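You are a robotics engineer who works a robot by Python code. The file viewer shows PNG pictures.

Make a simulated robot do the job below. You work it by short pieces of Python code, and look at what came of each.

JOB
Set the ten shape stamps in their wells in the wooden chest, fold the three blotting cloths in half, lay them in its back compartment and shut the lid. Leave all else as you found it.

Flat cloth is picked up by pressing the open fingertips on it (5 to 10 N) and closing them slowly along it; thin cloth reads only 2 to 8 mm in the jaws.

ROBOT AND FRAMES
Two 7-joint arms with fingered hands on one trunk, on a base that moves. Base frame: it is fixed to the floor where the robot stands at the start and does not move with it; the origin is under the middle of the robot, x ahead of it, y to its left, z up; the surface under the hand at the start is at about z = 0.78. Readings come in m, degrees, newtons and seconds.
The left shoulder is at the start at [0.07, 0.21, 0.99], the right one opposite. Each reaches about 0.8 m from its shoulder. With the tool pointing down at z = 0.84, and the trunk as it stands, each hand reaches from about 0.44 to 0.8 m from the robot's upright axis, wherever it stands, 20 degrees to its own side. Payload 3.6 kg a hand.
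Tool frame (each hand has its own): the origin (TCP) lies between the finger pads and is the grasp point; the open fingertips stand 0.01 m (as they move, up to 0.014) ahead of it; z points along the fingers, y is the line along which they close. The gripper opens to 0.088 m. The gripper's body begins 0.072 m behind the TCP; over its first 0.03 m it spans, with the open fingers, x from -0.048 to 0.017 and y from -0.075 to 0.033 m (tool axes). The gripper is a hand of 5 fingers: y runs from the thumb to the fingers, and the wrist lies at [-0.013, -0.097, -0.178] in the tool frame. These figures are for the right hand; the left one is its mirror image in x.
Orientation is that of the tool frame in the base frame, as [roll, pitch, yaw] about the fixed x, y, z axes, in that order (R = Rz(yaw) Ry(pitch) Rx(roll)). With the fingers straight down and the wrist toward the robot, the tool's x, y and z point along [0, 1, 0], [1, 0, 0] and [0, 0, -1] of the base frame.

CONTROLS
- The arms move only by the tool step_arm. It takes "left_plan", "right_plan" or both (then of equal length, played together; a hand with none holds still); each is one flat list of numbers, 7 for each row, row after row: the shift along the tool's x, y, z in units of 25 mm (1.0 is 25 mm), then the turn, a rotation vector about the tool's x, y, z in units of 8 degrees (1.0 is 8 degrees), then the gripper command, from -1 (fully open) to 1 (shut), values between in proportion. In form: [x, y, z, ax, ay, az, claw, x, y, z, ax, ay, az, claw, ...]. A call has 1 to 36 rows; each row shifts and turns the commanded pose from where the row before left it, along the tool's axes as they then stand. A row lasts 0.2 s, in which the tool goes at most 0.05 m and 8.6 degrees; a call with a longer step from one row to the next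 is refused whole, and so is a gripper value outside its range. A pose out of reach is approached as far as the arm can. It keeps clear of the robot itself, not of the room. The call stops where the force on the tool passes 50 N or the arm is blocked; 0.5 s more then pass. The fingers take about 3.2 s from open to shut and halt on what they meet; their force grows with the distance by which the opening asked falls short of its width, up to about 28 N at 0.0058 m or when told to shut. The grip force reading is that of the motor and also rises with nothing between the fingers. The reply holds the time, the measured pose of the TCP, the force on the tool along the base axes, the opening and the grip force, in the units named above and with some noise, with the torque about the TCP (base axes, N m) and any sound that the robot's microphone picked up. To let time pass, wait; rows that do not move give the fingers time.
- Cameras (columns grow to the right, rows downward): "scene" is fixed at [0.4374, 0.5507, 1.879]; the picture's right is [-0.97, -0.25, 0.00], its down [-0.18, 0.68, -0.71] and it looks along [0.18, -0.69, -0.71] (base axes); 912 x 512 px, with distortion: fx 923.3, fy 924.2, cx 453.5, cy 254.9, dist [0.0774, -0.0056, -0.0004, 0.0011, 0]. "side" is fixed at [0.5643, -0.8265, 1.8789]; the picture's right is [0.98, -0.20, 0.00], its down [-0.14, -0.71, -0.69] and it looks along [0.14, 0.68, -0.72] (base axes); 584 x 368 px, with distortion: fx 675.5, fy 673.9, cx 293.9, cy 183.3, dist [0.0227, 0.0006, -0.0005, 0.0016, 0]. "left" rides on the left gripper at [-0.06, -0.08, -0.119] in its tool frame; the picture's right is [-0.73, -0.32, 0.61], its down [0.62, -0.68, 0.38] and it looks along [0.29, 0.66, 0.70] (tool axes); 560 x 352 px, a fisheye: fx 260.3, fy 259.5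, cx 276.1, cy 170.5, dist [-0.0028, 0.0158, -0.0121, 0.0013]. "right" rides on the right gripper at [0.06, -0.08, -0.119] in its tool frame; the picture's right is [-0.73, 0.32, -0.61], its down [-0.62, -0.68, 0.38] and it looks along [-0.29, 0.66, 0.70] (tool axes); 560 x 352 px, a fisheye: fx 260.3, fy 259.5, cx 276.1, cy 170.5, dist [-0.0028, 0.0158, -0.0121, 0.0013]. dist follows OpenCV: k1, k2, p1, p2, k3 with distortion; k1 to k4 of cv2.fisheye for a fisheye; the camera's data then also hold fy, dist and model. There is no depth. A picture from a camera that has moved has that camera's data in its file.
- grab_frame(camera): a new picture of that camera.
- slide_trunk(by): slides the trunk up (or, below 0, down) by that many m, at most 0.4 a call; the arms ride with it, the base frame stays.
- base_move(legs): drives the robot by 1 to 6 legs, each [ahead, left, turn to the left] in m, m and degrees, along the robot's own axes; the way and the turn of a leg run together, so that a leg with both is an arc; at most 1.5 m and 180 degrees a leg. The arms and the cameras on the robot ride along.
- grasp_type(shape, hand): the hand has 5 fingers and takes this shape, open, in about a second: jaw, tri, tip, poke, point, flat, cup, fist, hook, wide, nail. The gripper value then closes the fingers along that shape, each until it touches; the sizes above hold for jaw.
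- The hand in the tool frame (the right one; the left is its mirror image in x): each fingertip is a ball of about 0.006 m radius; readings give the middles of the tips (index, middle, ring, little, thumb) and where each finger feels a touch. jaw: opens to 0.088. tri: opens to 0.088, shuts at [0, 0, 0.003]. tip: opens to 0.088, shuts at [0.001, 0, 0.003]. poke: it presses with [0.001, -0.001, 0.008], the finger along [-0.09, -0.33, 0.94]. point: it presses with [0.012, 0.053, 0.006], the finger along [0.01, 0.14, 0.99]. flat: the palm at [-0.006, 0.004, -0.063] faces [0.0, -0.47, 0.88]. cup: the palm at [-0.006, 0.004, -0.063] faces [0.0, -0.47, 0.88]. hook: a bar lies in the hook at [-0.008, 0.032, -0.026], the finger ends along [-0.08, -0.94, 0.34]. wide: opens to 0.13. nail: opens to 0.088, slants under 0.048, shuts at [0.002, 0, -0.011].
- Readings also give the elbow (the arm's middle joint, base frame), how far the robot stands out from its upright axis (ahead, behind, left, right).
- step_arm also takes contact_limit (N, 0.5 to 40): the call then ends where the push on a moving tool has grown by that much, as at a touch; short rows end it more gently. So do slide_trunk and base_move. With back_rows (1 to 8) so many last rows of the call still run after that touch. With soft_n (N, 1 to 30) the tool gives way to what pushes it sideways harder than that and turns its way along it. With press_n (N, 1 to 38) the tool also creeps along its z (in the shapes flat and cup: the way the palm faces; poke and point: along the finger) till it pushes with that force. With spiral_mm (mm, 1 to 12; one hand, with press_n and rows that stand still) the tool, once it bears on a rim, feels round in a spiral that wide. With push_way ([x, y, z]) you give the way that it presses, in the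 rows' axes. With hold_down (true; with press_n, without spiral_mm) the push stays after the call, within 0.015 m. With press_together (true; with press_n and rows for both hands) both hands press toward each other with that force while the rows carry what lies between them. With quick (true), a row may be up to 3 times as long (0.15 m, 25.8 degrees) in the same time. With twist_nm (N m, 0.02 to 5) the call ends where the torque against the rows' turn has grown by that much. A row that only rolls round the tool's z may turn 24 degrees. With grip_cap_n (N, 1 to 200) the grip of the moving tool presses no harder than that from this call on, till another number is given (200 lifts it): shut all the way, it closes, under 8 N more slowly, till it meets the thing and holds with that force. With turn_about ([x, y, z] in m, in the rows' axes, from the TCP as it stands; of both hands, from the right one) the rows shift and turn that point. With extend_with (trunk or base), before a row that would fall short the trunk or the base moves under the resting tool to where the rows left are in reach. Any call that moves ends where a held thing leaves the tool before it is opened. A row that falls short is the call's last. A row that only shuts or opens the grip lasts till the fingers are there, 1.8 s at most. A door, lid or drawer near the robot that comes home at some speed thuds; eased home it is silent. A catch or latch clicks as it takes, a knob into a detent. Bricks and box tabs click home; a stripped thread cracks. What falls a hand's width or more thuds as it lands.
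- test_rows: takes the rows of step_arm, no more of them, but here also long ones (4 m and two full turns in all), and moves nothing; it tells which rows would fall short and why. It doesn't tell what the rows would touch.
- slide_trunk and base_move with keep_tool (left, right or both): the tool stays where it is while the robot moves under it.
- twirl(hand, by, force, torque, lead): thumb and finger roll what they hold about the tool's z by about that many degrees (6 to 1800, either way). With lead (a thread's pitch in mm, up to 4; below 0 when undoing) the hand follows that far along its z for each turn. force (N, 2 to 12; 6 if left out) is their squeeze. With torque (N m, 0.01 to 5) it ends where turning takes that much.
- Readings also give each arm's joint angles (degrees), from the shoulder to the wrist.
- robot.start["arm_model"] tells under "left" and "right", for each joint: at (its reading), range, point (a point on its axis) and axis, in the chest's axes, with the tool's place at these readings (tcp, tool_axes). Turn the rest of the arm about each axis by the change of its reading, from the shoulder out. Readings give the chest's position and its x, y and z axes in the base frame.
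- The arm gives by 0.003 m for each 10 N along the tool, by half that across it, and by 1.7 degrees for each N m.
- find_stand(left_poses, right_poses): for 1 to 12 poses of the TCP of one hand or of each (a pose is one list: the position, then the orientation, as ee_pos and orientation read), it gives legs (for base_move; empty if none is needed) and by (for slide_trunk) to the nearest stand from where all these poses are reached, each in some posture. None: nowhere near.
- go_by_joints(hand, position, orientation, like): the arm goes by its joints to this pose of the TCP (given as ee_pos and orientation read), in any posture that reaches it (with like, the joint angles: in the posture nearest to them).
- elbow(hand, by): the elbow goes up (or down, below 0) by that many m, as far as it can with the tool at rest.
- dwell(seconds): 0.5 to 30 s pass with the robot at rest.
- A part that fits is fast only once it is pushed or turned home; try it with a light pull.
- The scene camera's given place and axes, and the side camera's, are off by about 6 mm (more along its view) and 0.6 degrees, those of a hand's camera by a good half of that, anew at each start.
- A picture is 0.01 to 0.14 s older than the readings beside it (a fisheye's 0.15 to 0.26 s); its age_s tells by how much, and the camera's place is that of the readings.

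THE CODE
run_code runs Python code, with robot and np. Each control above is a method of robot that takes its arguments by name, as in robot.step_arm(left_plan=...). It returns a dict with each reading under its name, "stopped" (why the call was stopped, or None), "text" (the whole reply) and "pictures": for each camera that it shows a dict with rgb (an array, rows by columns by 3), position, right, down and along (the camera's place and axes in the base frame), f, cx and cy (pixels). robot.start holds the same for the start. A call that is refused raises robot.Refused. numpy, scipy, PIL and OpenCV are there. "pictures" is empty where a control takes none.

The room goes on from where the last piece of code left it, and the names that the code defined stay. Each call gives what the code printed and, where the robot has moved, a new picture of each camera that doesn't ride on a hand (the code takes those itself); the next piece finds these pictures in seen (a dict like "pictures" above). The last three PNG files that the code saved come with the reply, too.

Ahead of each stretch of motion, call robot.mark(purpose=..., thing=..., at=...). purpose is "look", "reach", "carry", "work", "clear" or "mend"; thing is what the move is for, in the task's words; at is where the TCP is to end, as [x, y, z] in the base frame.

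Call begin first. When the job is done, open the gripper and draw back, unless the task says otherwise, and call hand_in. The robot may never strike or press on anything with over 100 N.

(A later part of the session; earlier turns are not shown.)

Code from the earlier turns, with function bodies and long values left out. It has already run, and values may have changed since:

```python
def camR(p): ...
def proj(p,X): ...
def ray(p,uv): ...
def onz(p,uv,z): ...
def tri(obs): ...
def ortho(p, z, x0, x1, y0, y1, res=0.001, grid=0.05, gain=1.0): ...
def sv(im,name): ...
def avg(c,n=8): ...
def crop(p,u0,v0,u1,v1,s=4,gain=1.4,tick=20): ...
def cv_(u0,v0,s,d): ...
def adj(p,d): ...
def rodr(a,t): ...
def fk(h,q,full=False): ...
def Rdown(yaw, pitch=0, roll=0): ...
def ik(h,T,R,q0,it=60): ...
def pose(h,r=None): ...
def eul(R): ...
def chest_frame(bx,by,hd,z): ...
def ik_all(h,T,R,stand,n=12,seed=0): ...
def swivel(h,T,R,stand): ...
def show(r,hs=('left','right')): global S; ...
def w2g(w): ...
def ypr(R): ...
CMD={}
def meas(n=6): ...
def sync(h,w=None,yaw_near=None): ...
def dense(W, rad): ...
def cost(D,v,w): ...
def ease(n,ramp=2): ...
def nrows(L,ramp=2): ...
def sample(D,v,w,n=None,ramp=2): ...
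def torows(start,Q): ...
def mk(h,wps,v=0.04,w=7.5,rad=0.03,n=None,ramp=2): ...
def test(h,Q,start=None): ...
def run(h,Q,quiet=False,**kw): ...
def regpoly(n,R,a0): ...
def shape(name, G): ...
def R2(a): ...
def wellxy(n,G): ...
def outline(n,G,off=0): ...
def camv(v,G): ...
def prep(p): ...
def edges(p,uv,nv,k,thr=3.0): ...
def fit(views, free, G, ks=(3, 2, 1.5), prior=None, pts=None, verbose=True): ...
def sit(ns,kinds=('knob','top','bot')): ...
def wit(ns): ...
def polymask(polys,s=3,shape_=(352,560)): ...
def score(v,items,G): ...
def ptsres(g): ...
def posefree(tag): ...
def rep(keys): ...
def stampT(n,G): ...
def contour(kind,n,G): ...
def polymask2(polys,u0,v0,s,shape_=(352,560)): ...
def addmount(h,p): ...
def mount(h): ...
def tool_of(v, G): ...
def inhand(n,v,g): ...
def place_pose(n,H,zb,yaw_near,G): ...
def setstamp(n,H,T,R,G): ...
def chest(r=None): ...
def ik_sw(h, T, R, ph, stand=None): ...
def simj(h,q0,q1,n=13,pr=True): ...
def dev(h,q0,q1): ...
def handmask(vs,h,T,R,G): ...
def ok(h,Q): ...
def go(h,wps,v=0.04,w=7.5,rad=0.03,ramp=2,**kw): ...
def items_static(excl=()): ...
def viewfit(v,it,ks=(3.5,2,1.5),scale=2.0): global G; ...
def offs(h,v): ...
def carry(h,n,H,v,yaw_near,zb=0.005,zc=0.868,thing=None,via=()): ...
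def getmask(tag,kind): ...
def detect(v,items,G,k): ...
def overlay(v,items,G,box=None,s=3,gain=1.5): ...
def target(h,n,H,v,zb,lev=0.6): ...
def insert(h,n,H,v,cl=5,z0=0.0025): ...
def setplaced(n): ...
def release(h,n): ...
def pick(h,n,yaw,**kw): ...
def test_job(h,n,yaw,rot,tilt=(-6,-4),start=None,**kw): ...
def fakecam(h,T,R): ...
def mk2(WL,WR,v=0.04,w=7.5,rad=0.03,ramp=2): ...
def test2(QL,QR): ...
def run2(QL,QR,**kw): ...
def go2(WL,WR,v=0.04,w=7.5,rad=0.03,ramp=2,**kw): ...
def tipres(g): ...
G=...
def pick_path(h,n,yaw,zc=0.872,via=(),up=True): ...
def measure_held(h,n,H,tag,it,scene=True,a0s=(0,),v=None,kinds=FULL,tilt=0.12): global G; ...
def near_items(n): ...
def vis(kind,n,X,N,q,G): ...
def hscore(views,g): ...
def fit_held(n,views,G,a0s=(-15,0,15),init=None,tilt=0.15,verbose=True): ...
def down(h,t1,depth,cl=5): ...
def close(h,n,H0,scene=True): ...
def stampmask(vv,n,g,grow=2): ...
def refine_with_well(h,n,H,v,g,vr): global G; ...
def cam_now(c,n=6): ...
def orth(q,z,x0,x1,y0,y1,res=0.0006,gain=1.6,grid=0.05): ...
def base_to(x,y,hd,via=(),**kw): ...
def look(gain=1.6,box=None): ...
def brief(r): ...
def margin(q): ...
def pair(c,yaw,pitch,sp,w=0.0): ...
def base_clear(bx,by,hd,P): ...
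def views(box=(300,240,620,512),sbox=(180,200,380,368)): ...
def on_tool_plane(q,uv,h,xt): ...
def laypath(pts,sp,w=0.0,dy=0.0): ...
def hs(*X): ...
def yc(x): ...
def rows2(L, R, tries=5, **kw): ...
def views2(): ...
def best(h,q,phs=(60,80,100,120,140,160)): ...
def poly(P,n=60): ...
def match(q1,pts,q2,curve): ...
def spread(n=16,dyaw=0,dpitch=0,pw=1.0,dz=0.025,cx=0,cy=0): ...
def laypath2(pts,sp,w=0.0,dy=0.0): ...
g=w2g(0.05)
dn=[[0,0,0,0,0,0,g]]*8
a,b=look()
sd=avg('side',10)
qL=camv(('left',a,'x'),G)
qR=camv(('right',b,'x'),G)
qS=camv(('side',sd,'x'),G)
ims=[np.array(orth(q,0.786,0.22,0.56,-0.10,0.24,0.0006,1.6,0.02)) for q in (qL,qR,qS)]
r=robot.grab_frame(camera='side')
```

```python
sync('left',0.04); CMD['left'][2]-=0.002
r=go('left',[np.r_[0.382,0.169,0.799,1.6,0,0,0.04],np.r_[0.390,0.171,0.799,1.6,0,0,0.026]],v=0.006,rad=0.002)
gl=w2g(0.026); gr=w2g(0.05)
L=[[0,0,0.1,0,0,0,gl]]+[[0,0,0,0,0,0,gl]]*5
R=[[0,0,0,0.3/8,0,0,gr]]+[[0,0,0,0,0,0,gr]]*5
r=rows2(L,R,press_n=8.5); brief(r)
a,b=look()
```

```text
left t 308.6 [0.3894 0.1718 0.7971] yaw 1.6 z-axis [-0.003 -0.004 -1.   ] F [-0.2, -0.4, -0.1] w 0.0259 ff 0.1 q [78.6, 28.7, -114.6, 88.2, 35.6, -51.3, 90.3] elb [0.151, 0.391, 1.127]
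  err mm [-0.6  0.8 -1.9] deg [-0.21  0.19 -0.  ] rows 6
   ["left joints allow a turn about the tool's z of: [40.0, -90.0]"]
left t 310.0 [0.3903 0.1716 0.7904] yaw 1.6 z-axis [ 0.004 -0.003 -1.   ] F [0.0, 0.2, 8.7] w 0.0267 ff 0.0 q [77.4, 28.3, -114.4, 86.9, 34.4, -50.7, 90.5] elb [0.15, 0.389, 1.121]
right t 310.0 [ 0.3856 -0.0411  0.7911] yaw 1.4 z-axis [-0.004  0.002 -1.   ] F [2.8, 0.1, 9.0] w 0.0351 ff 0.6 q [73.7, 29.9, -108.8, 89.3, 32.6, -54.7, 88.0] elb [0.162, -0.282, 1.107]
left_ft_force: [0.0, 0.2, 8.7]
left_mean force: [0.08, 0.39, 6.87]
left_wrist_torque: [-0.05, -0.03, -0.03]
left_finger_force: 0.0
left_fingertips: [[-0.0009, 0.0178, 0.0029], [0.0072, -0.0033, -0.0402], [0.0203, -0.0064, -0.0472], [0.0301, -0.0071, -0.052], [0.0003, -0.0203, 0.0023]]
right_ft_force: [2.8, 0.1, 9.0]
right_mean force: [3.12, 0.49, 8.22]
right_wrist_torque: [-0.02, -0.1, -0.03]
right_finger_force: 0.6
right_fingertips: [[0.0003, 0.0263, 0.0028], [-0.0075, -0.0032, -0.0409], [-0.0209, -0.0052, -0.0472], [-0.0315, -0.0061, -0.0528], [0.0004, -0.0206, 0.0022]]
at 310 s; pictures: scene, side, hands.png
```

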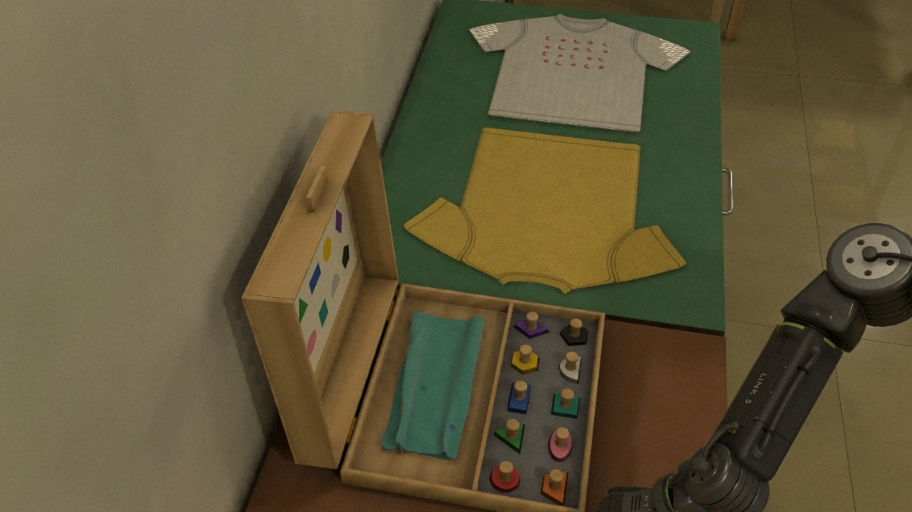

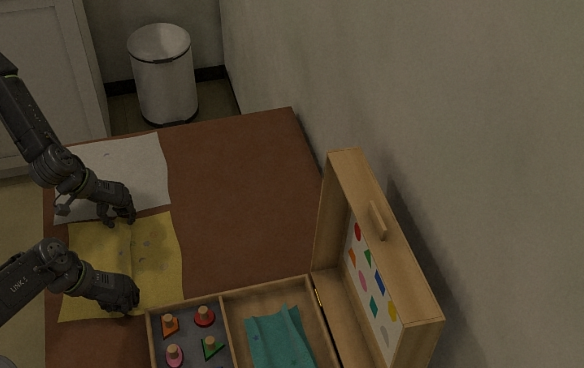

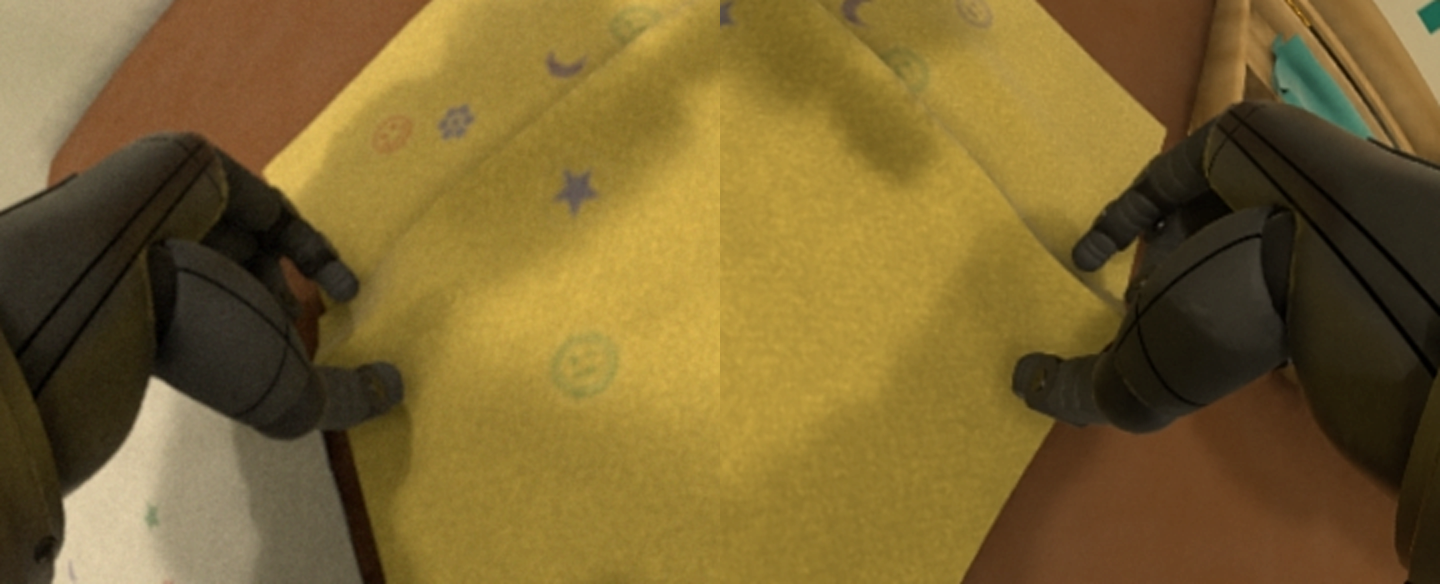

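```python
robot.mark(purpose='work',thing='yellow blotting cloth',at=[0.39,0.171,0.96])
L=[[0,0,0,0,0,0,1]]*3
r=rows2(L,L,press_n=8); brief(r)
a0,b0=avg('left',2),avg('right',2)
sv(np.hstack([crop(a0,100,60,460,352,2,1.6,0),crop(b0,100,60,460,352,2,1.6,0)]),'z1.png')
```

```text
left t 313.3 [0.3919 0.1715 0.7907] yaw 1.6 z-axis [ 0.005 -0.003 -1.   ] F [4.6, -0.4, 7.6] w 0.003 ff 9.4 q [77.4, 28.3, -114.2, 87.0, 34.2, -50.8, 90.7] elb [0.15, 0.389, 1.121]
right t 313.3 [ 0.3861 -0.0411  0.7899] yaw 1.5 z-axis [-0.005  0.002 -1.   ] F [4.7, 1.3, 8.1] w 0.0111 ff 9.1 q [73.5, 30.0, -108.7, 89.4, 32.5, -54.7, 88.0] elb [0.162, -0.283, 1.106]
left_ft_force: [4.6, -0.4, 7.6]
left_mean force: [4.73, 0.21, 7.67]
left_wrist_torque: [-0.03, -0.11, -0.01]
left_finger_force: 9.4
left_fingertips: [[0.0007, 0.0139, 0.0039], [0.0072, -0.0014, -0.0478], [0.0208, -0.0049, -0.0538], [0.0314, -0.0062, -0.0577], [-0.0005, 0.0039, 0.0011]]
right_ft_force: [4.7, 1.3, 8.1]
right_mean force: [4.19, 0.93, 8.21]
right_wrist_torque: [-0.08, 0.01, -0.04]
right_finger_force: 9.1
right_fingertips: [[0.0014, 0.0075, 0.0015], [-0.007, -0.0018, -0.0483], [-0.0204, -0.0031, -0.0546], [-0.0314, -0.004, -0.0594], [0.0009, -0.0057, 0.0005]]
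at 313 s; pictures: scene, side, z1.png
```

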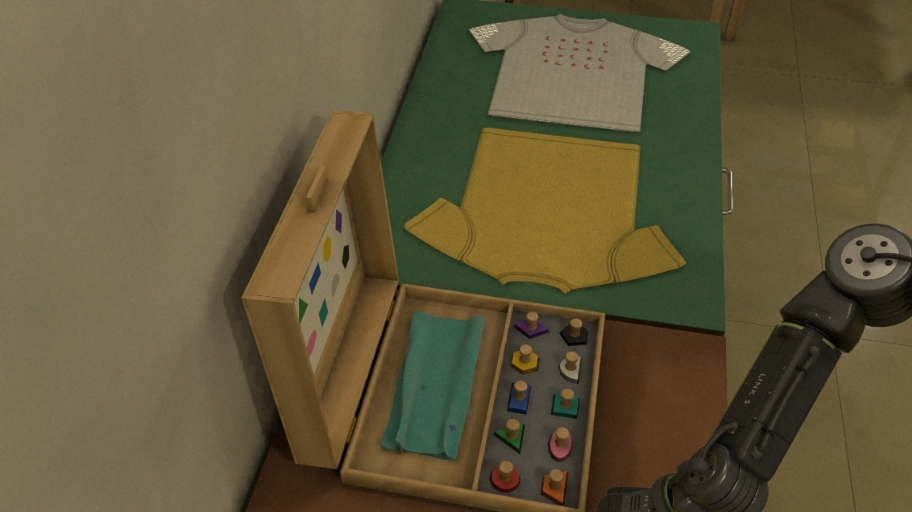

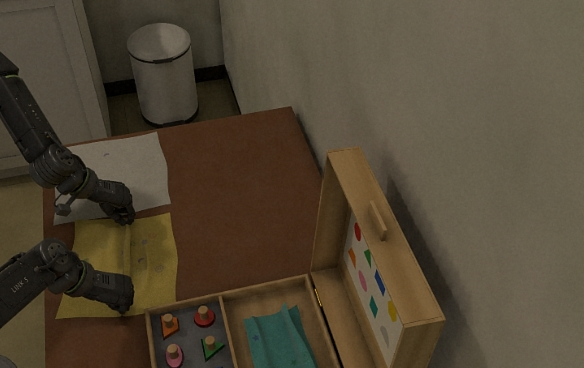

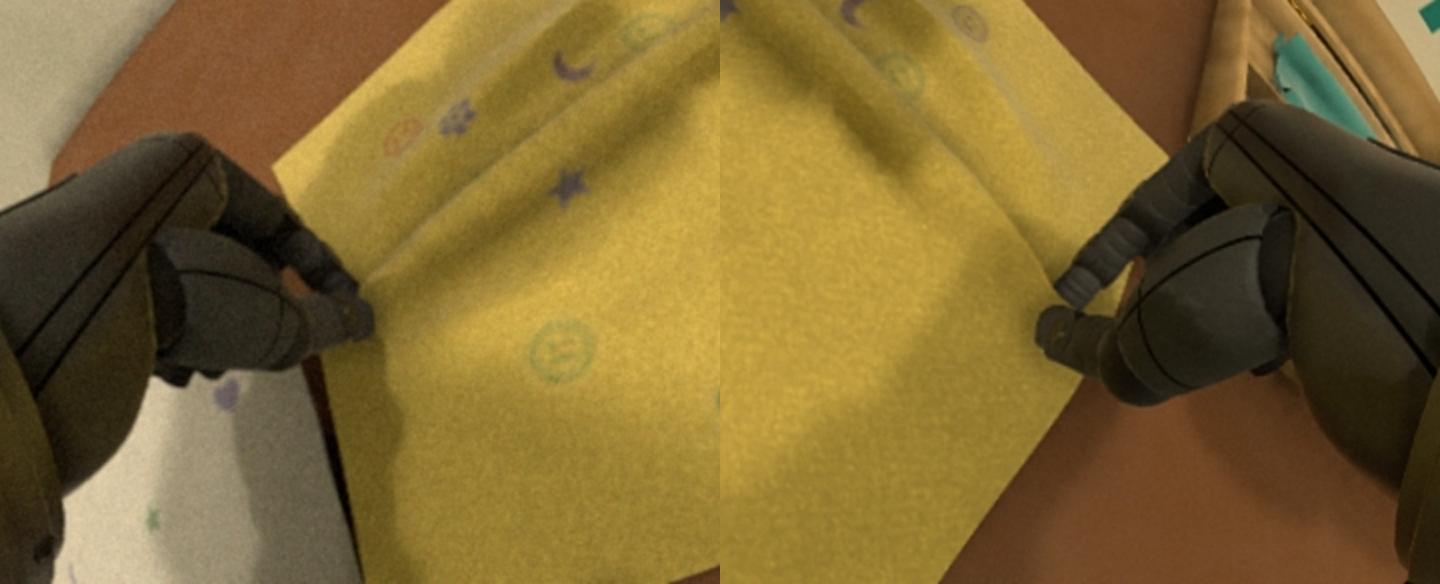

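```python
for h in('left','right'): sync(h,0.0); CMD[h][2]-=0.0025
up=np.array([0,0,0.045,0,0,0,0])
r=go2([CMD['left']+up],[CMD['right']+up],v=0.012); brief(r)
a,b=look()
```

```text
left t 315.0 [0.39   0.1717 0.8315] yaw 1.6 z-axis [-0.003 -0.004 -1.   ] F [0.5, -0.3, -0.1] w 0.0022 ff 8.9 q [81.7, 31.0, -112.4, 92.7, 38.8, -54.7, 87.6] elb [0.149, 0.402, 1.143]
right t 315.0 [ 0.3853 -0.041   0.8312] yaw 1.4 z-axis [-0.012 -0.    -1.   ] F [0.8, 0.6, -0.6] w 0.0084 ff 9.0 q [77.5, 32.5, -106.6, 94.9, 36.9, -58.9, 85.2] elb [0.162, -0.294, 1.127]
  err left [-1.9  0.2 -1.7] [-0.   0.5 -0. ]
  err right [-0.8  0.1 -1.2] [-0.1  0.4 -0.1]
  rows 6 ["left joints allow a turn about the tool's z of: [40.0, -90.0]", "right joints allow a turn about the tool's z of: [90.0, -40.0]"]
left_ft_force: [0.5, -0.3, -0.1]
left_wrist_torque: [0.04, 0.07, 0.01]
left_finger_force: 8.9
left_fingertips: [[-0.0005, 0.0118, 0.0034], [0.0068, -0.0017, -0.049], [0.0211, -0.004, -0.0553], [0.0311, -0.0044, -0.0596], [-0.0015, 0.0023, 0.0007]]
right_ft_force: [0.8, 0.6, -0.6]
right_wrist_torque: [-0.06, 0.06, -0.04]
right_finger_force: 9.0
right_fingertips: [[0.0022, 0.0062, 0.0019], [-0.007, -0.0018, -0.0483], [-0.0204, -0.0031, -0.0546], [-0.0314, -0.004, -0.0594], [0.0006, -0.0059, 0.0011]]
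at 315 s; pictures: scene, side, hands.png
```

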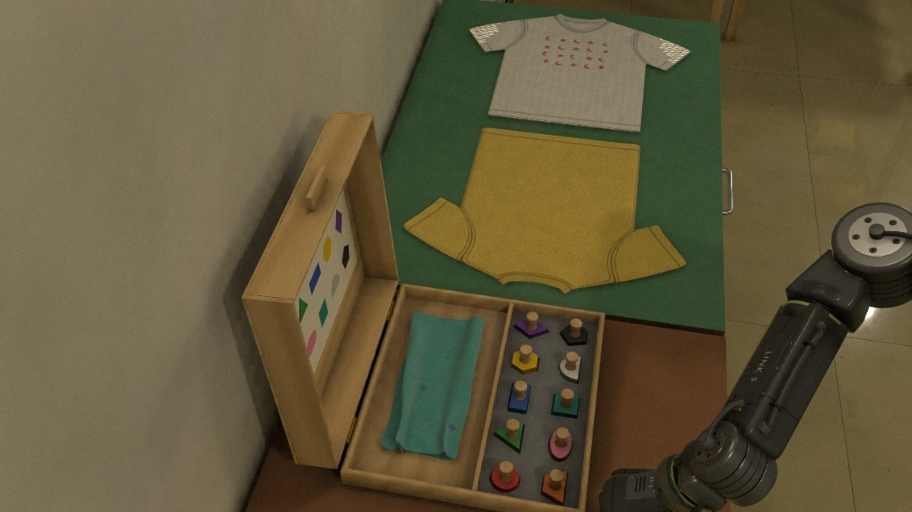

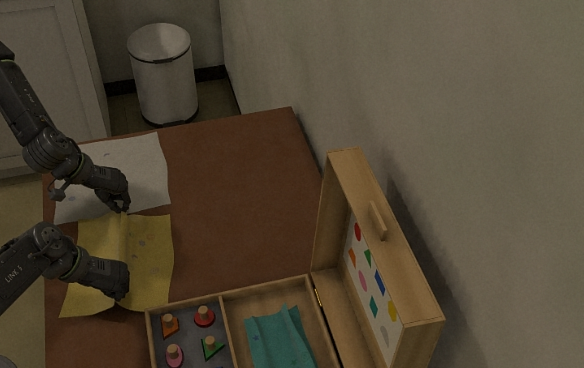

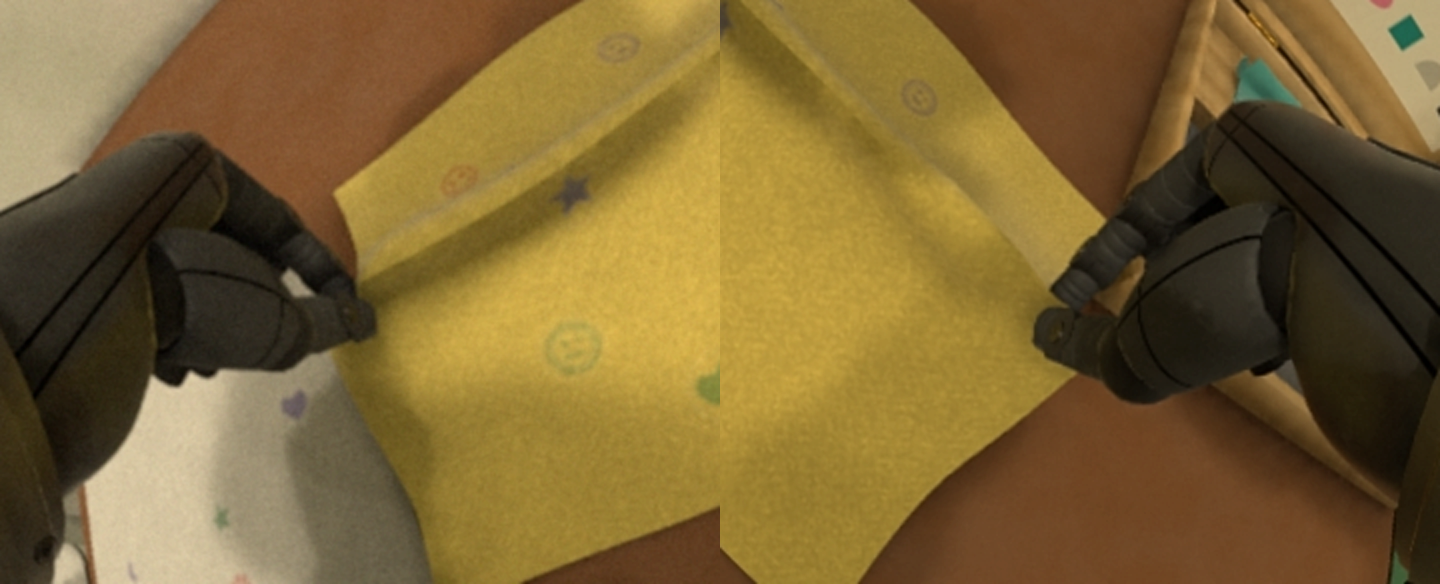

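```python
for h in('left','right'): sync(h,0.0)
sp=np.linalg.norm(CMD['left'][:2]-CMD['right'][:2]); print(sp)
c0=(CMD['left'][:3]+CMD['right'][:3])/2
l1,r1=pair((c0[0]+0.003,c0[1],0.90),0,-2,sp)
l,r_=pair((0.43,0.055,0.985),1.6,-8,sp)
r=go2([l1,l],[r1,r_],v=0.02,rad=0.04); brief(r)
a=avg('left',4); b=avg('right',4); sv(np.hstack([crop(a,0,0,560,352,1.5,1.6,0),crop(b,0,0,560,352,1.5,1.6,0)]),'hands.png')
sd=avg('side',10); sv(crop(sd,40,140,200,320,5,2.4,20),'side.png')
```

```text
0.2127519212604201
left t 317.8 [0.4273 0.1614 0.9853] yaw 1.3 z-axis [ 0.136  0.007 -0.991] F [-0.3, 0.2, 0.1] w 0.0019 ff 9.2 q [97.3, 32.7, -107.5, 98.8, 47.9, -62.0, 81.8] elb [0.149, 0.409, 1.22]
right t 317.8 [ 0.4328 -0.0516  0.9847] yaw 1.6 z-axis [ 0.134  0.009 -0.991] F [0.2, 0.5, -0.5] w 0.0084 ff 9.0 q [92.7, 36.9, -101.5, 100.0, 46.1, -63.6, 77.6] elb [0.16, -0.315, 1.2]
  err left [0.3 0.1 0.3] [ 0.2  0.2 -0.3]
  err right [-0.2 -0.3 -0.3] [0.3 0.3 0. ]
  rows 11 ["left joints allow a turn about the tool's z of: [40.0, -90.0]", "right joints allow a turn about the tool's z of: [90.0, -120.0]"]
left_ft_force: [-0.3, 0.2, 0.1]
left_wrist_torque: [-0.03, -0.01, -0.01]
left_finger_force: 9.2
left_fingertips: [[-0.0005, 0.0118, 0.0034], [0.0068, -0.0017, -0.049], [0.0211, -0.004, -0.0553], [0.0311, -0.0044, -0.0596], [-0.0015, 0.0023, 0.0007]]
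right_ft_force: [0.2, 0.5, -0.5]
right_wrist_torque: [-0.02, -0.01, -0.04]
right_finger_force: 9.0
right_fingertips: [[0.0022, 0.0062, 0.0019], [-0.007, -0.0018, -0.0483], [-0.0204, -0.0031, -0.0546], [-0.0314, -0.004, -0.0594], [0.0006, -0.0059, 0.0011]]
at 319 s; pictures: scene, side, hands.png, side.png
```

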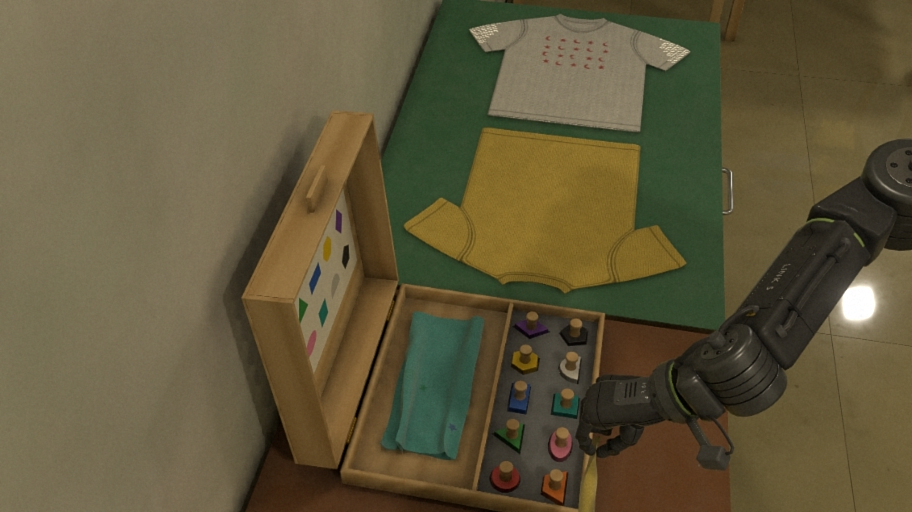

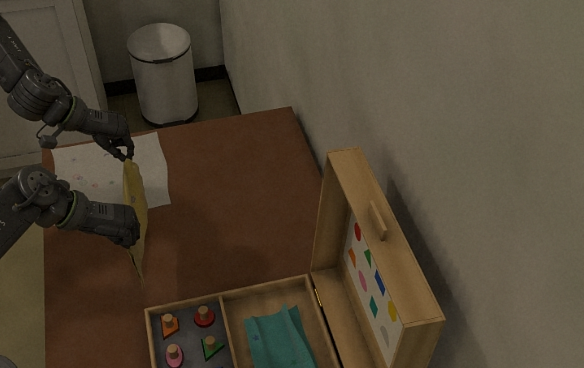

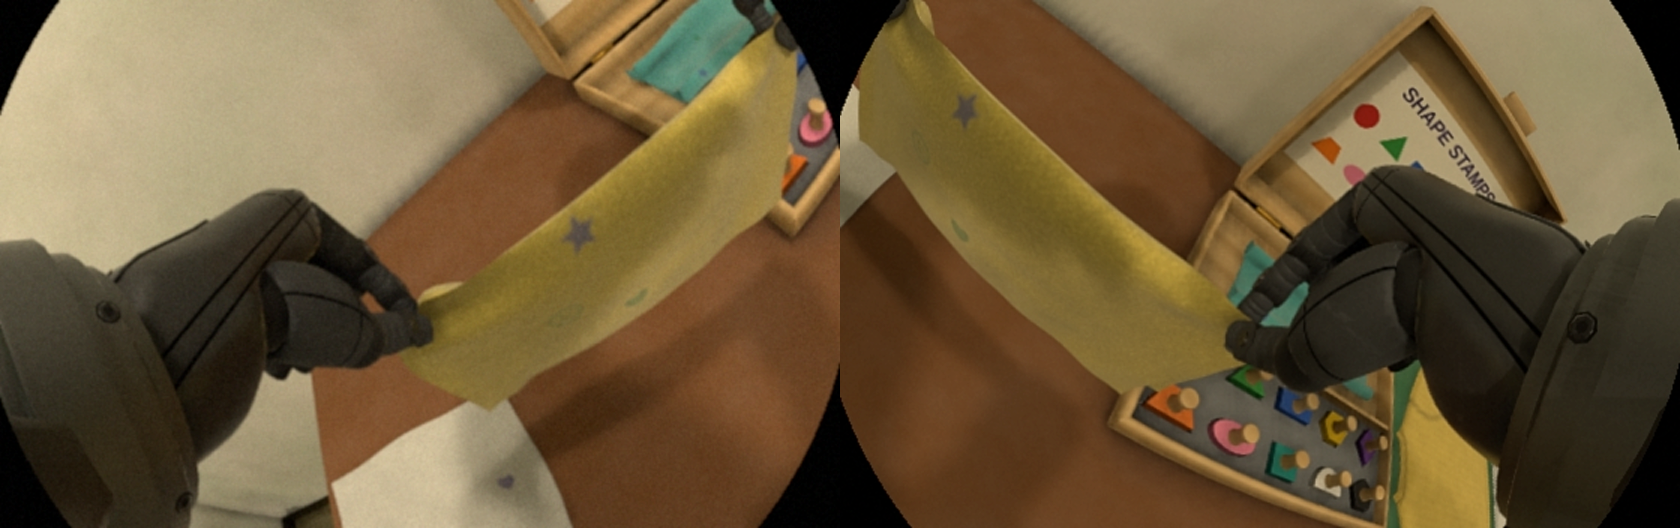

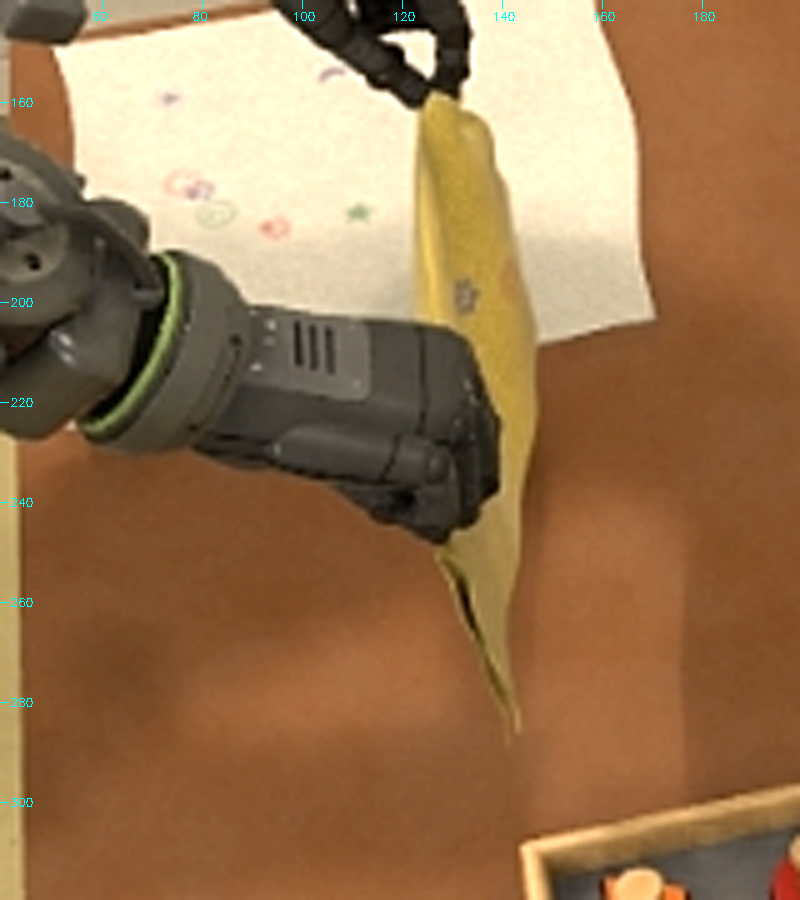

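```python
robot.mark(purpose='carry',thing='yellow blotting cloth',at=[0.615,-0.127,0.816])
r=base_to(0.0,-0.16,3.7)
l1,r1=pair((0.675,-0.20,0.985),3.85,-20,sp)
l,r_=pair((0.742,yc(0.742),0.95),3.85,-32,sp)
r=go2([l1,l],[r1,r_],v=0.026,rad=0.04)
a,b,sc,sd=views()
```

```text
legs [[0.174, -0.215, 2.067]]
left t 321.4 [ 0.6061 -0.0227  0.9845] yaw 3.4 z-axis [ 0.134  0.011 -0.991] F [0.1, 0.2, 0.5] w 0.0019 ff 8.8 q [97.3, 32.6, -107.5, 98.7, 47.9, -62.0, 81.8] elb [0.318, 0.215, 1.22]
right t 321.4 [ 0.6197 -0.2358  0.9838] yaw 3.8 z-axis [ 0.135  0.009 -0.991] F [0.6, 0.6, 0.1] w 0.0084 ff 8.8 q [92.7, 36.9, -101.5, 100.0, 45.8, -63.8, 77.6] elb [0.356, -0.508, 1.2]
[0.0009, -0.1598, 3.7] [0.0045, -0.1592, 1.1937]
left t 324.6 [ 0.7339 -0.1188  0.9505] yaw 3.8 z-axis [ 0.529  0.038 -0.848] F [-0.8, 0.5, 1.4] w 0.0019 ff 9.1 q [83.4, 5.9, -108.3, 60.8, 14.9, -51.9, 99.3] elb [0.36, 0.08, 1.149]
right t 324.6 [ 0.7484 -0.3311  0.9498] yaw 3.9 z-axis [ 0.529  0.032 -0.848] F [0.4, -0.2, 0.2] w 0.0084 ff 8.9 q [78.2, 39.4, -97.3, 76.4, 7.3, -36.5, 89.6] elb [0.343, -0.52, 1.137]
  err left [-1.  -0.1  0.5] [0.1 0.  0. ]
  err right [-0.7 -0.2 -0.2] [-0.2 -0.  -0. ]
  rows 9 ["left joints allow a turn about the tool's z of: [90.0, -50.0]", "right joints allow a turn about the tool's z of: [110.0, -90.0]"]
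at 325 s; pictures: scene, side, hands.png, fixed.png
```

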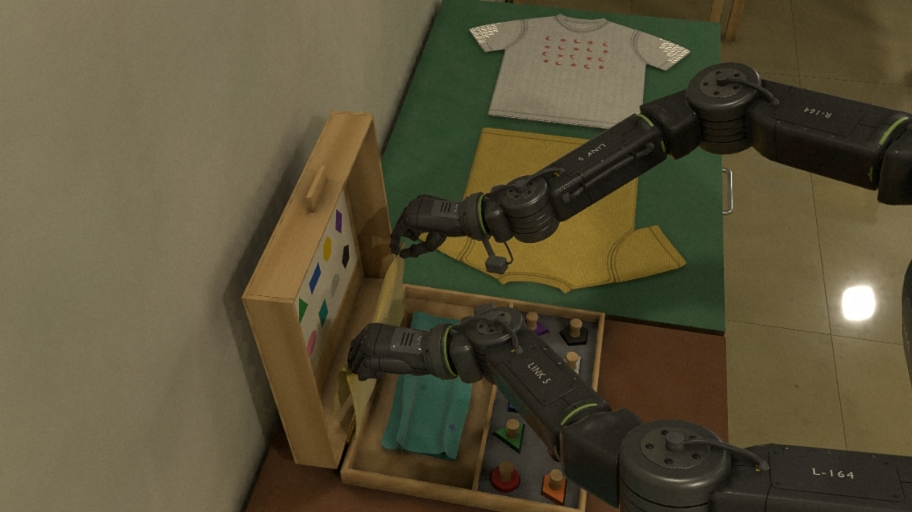

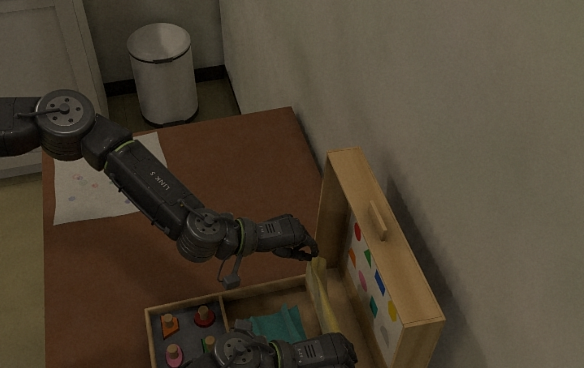

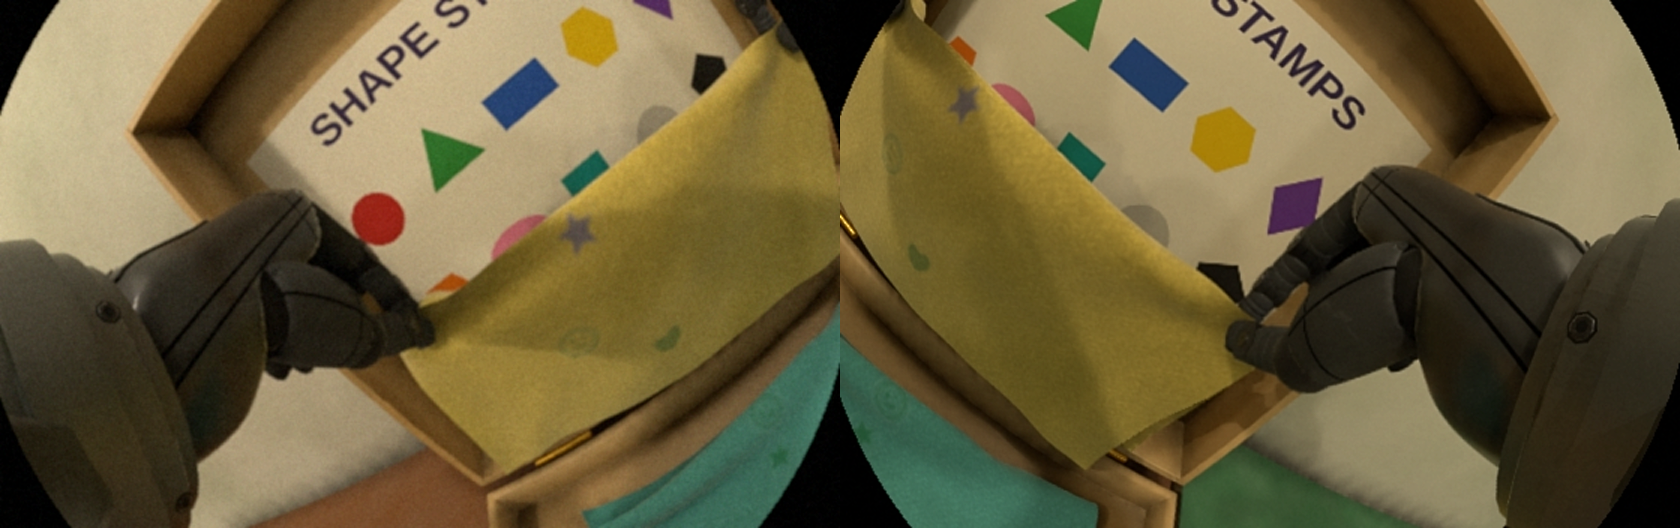

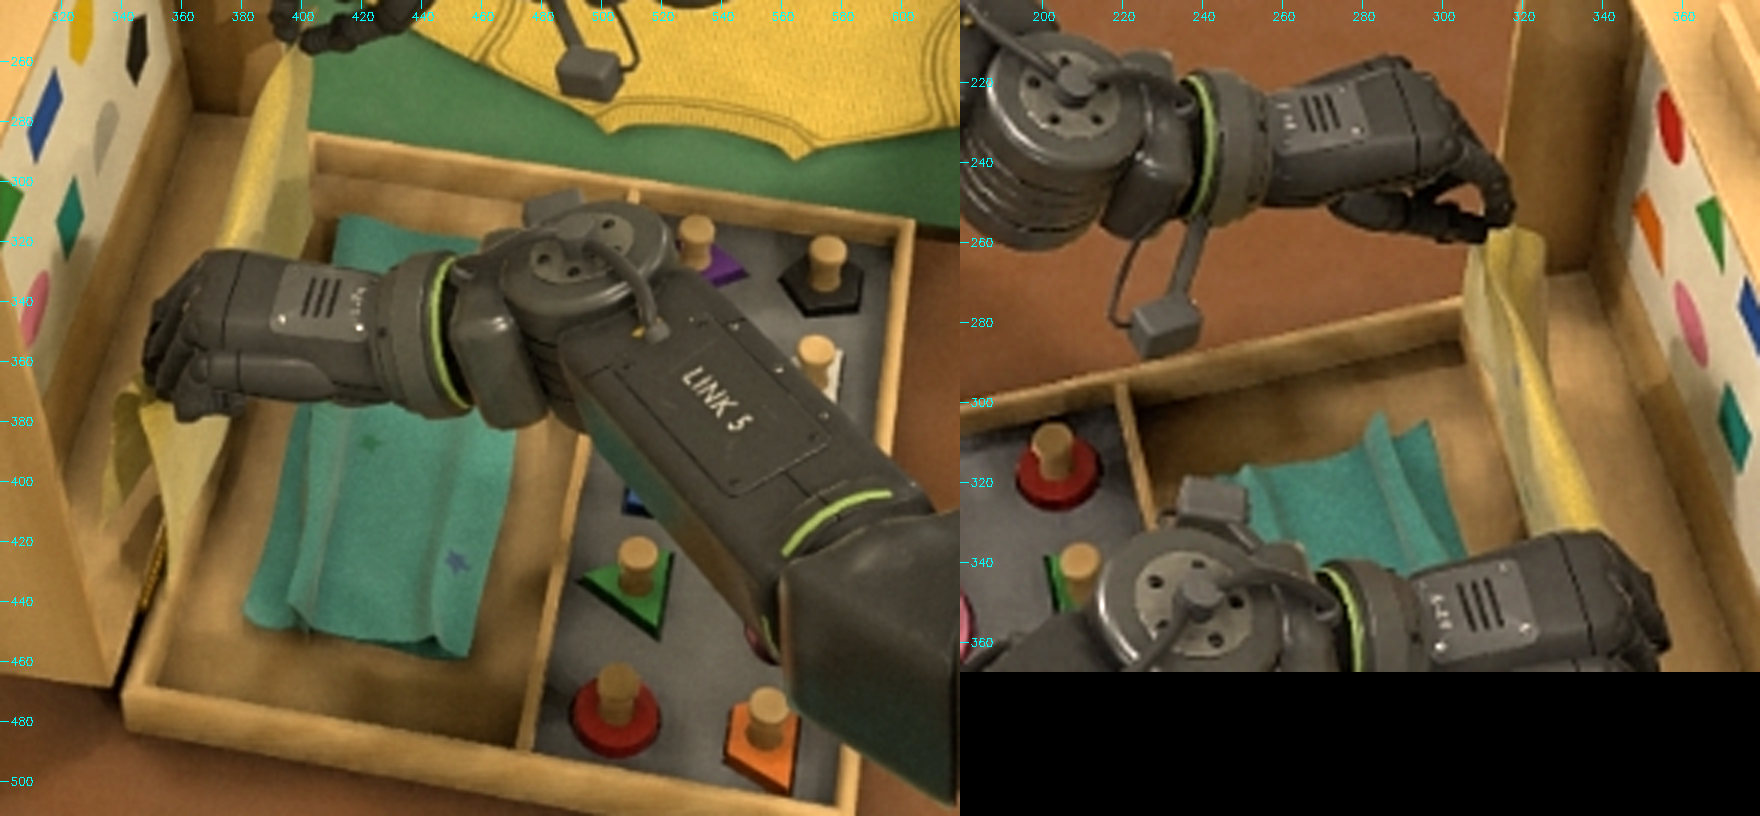

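```python
WL,WR=laypath([(0.733,0.925,-32),(0.68,0.872,-28),(0.64,0.835,-21),(0.619,0.818,-15)],sp)
r=go2(WL,WR,v=0.014,rad=0.015); brief(r)
a,b,sc,sd=views()
```

```text
left t 328.4 [ 0.6111 -0.1263  0.8189] yaw 3.9 z-axis [ 0.26   0.019 -0.965] F [0.1, 0.5, 1.0] w 0.0019 ff 9.1 q [74.9, 10.8, -112.0, 77.5, 19.6, -60.6, 102.8] elb [0.346, 0.106, 1.104]
right t 328.4 [ 0.6259 -0.3381  0.8192] yaw 3.6 z-axis [ 0.261  0.02  -0.965] F [1.2, 0.3, 0.4] w 0.0084 ff 9.2 q [68.4, 46.4, -101.4, 91.2, 11.1, -43.7, 90.1] elb [0.31, -0.552, 1.103]
  err left [-0.8  0.6  0.9] [ 0.1 -0.1  0. ]
  err right [-0.2  1.1  1.2] [ 0.2 -0.2 -0.2]
  rows 16 ["left joints allow a turn about the tool's z of: [120.0, -80.0]", "right joints allow a turn about the tool's z of: [140.0, -130.0]"]
left_ft_force: [0.1, 0.5, 1.0]
left_wrist_torque: [-0.05, 0.12, -0.01]
left_finger_force: 9.1
left_fingertips: [[-0.0005, 0.0108, 0.0032], [0.0068, -0.0017, -0.049], [0.0211, -0.004, -0.0553], [0.0311, -0.0044, -0.0596], [-0.0009, 0.0027, 0.0024]]
right_ft_force: [1.2, 0.3, 0.4]
right_wrist_torque: [0.01, 0.14, -0.03]
right_finger_force: 9.2
right_fingertips: [[0.0022, 0.0062, 0.0019], [-0.007, -0.0018, -0.0483], [-0.0204, -0.0031, -0.0546], [-0.0314, -0.004, -0.0594], [0.0006, -0.0059, 0.0011]]
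at 328 s; pictures: scene, side, hands.png, fixed.png
```

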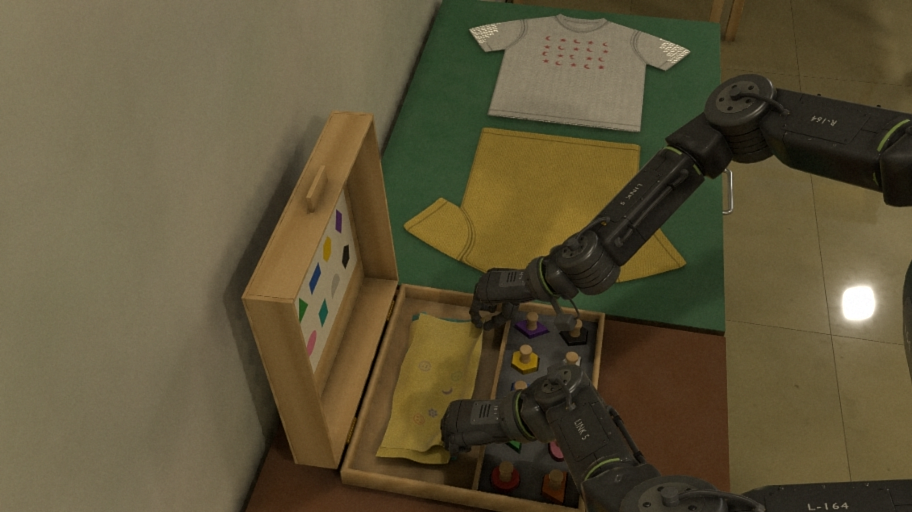

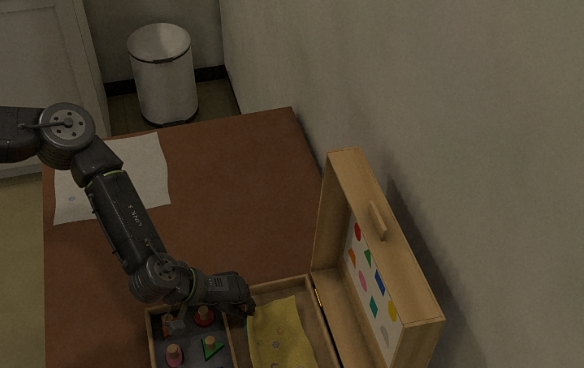

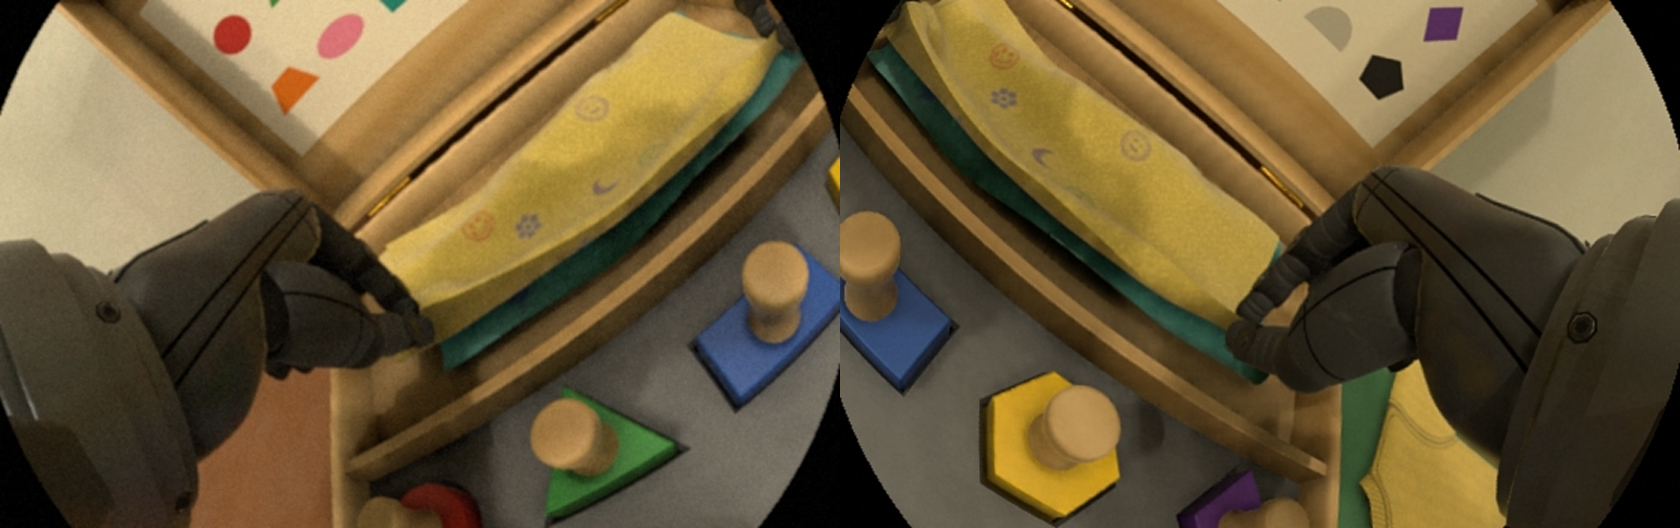

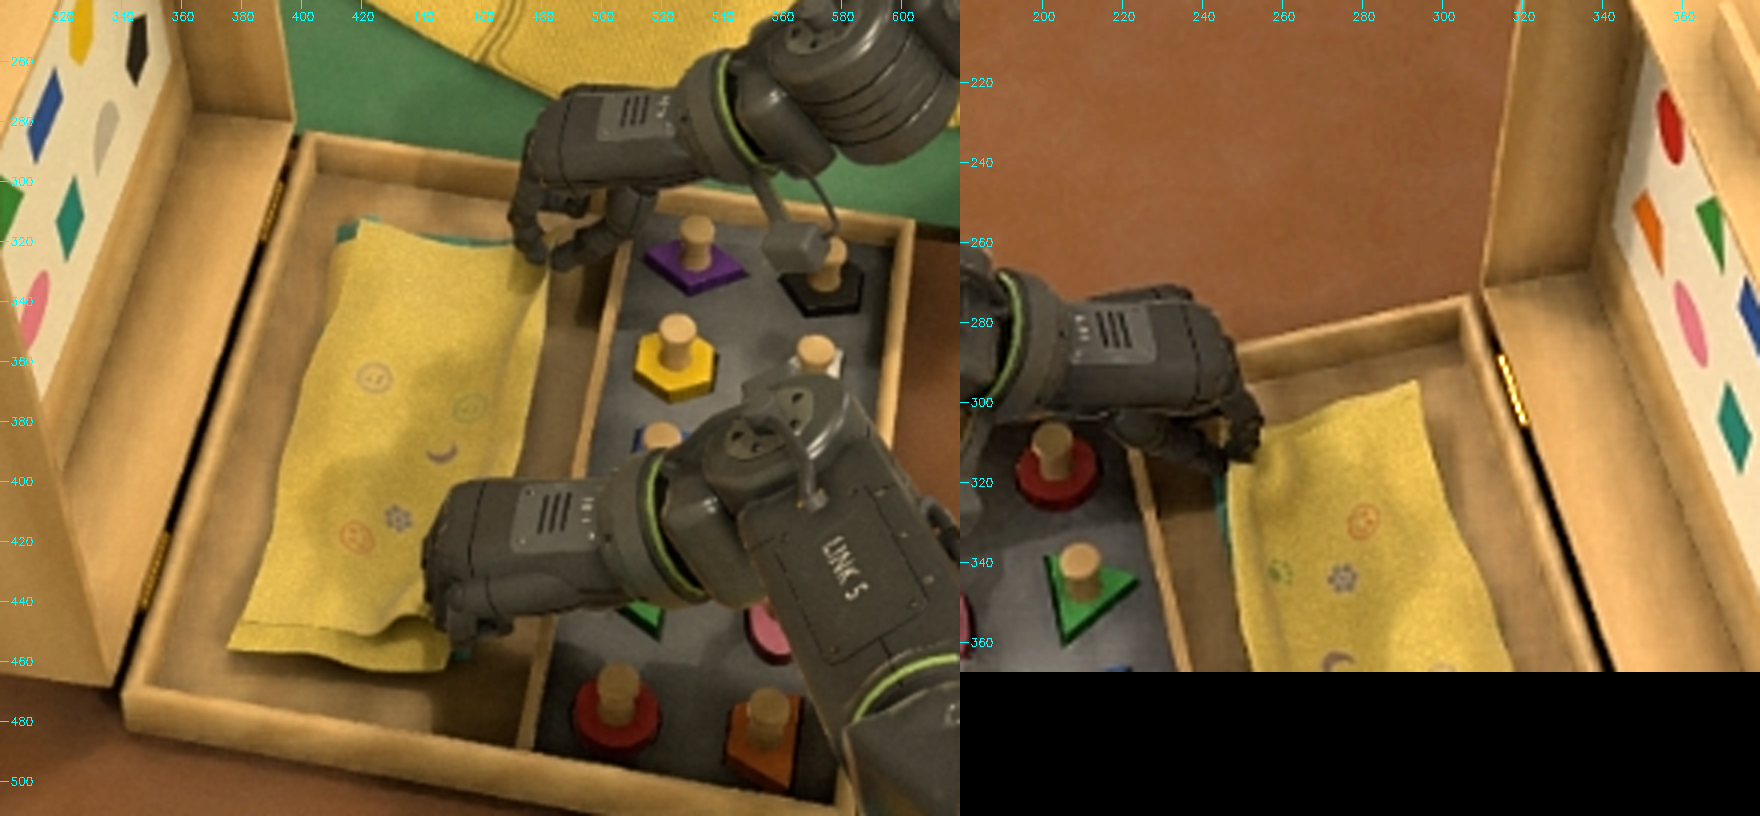

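```python
robot.mark(purpose='clear',thing='yellow blotting cloth',at=[0.615,-0.127,0.89])
WL,WR=laypath([(0.621,0.822,-13)],sp,0.02)
QL,QR=mk2(WL,WR,v=0.01,ramp=1); QL=np.vstack([QL,QL[-1:]]); QR=np.vstack([QR,QR[-1:]])
r=run2(QL,QR)
a0,b0=avg('left',2),avg('right',2)
WL,WR=laypath([(0.621,0.875,-6)],sp,0.022)
r=go2(WL,WR,v=0.016); brief(r)
a,b,sc,sd=views()
```

```text
left t 329.7 [ 0.6135 -0.1255  0.823 ] yaw 4.0 z-axis [ 0.225  0.014 -0.974] F [-0.2, 0.0, 0.5] w 0.0203 ff 0.1 q [75.8, 10.9, -111.3, 76.9, 23.3, -59.5, 100.1] elb [0.347, 0.106, 1.108]
right t 329.7 [ 0.6278 -0.3375  0.8232] yaw 3.7 z-axis [ 0.228  0.015 -0.974] F [0.4, 0.2, -0.7] w 0.0221 ff 0.1 q [71.7, 45.7, -104.3, 90.7, 15.9, -43.4, 88.4] elb [0.316, -0.549, 1.113]
  err left [-0.4  1.3  1. ] [-0.1 -0.   0.1]
  err right [-0.3  1.6  1.2] [ 0.  -0.2 -0.1]
  rows 5 ["left joints allow a turn about the tool's z of: [110.0, -70.0]", "right joints allow a turn about the tool's z of: [130.0, -120.0]"]
left t 331.4 [ 0.6131 -0.126   0.8752] yaw 3.9 z-axis [ 0.102  0.01  -0.995] F [-0.1, -0.1, 0.1] w 0.0224 ff 0.1 q [82.6, 12.5, -107.6, 79.7, 39.3, -61.5, 89.5] elb [0.354, 0.115, 1.146]
right t 331.4 [ 0.6274 -0.3381  0.8761] yaw 3.7 z-axis [ 0.101  0.007 -0.995] F [0.2, 0.5, -0.1] w 0.023 ff 0.1 q [81.8, 46.9, -105.8, 93.4, 37.9, -46.9, 73.9] elb [0.323, -0.554, 1.154]
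  err left [-0.8  0.8  0.2] [0.2 0.1 0.1]
  err right [-0.7  1.   1.1] [-0.   0.2 -0.1]
  rows 6 ["left joints allow a turn about the tool's z of: [40.0, -70.0]", "right joints allow a turn about the tool's z of: [110.0, -30.0]"]
left_ft_force: [-0.1, -0.1, 0.1]
left_wrist_torque: [0.01, 0.01, 0.01]
left_finger_force: 0.1
left_fingertips: [[0.0004, 0.0175, 0.0031], [0.0077, -0.0031, -0.0399], [0.0213, -0.0061, -0.0461], [0.0315, -0.0073, -0.0519], [-0.0002, -0.0168, 0.0019]]
right_ft_force: [0.2, 0.5, -0.1]
right_wrist_torque: [-0.04, 0.01, -0.05]
right_finger_force: 0.1
right_fingertips: [[0.0009, 0.0161, 0.0028], [-0.0065, -0.0032, -0.0392], [-0.0204, -0.0058, -0.0458], [-0.0308, -0.0069, -0.0519], [0.0, -0.0184, 0.0024]]
at 331 s; pictures: scene, side, hands.png, fixed.png
```

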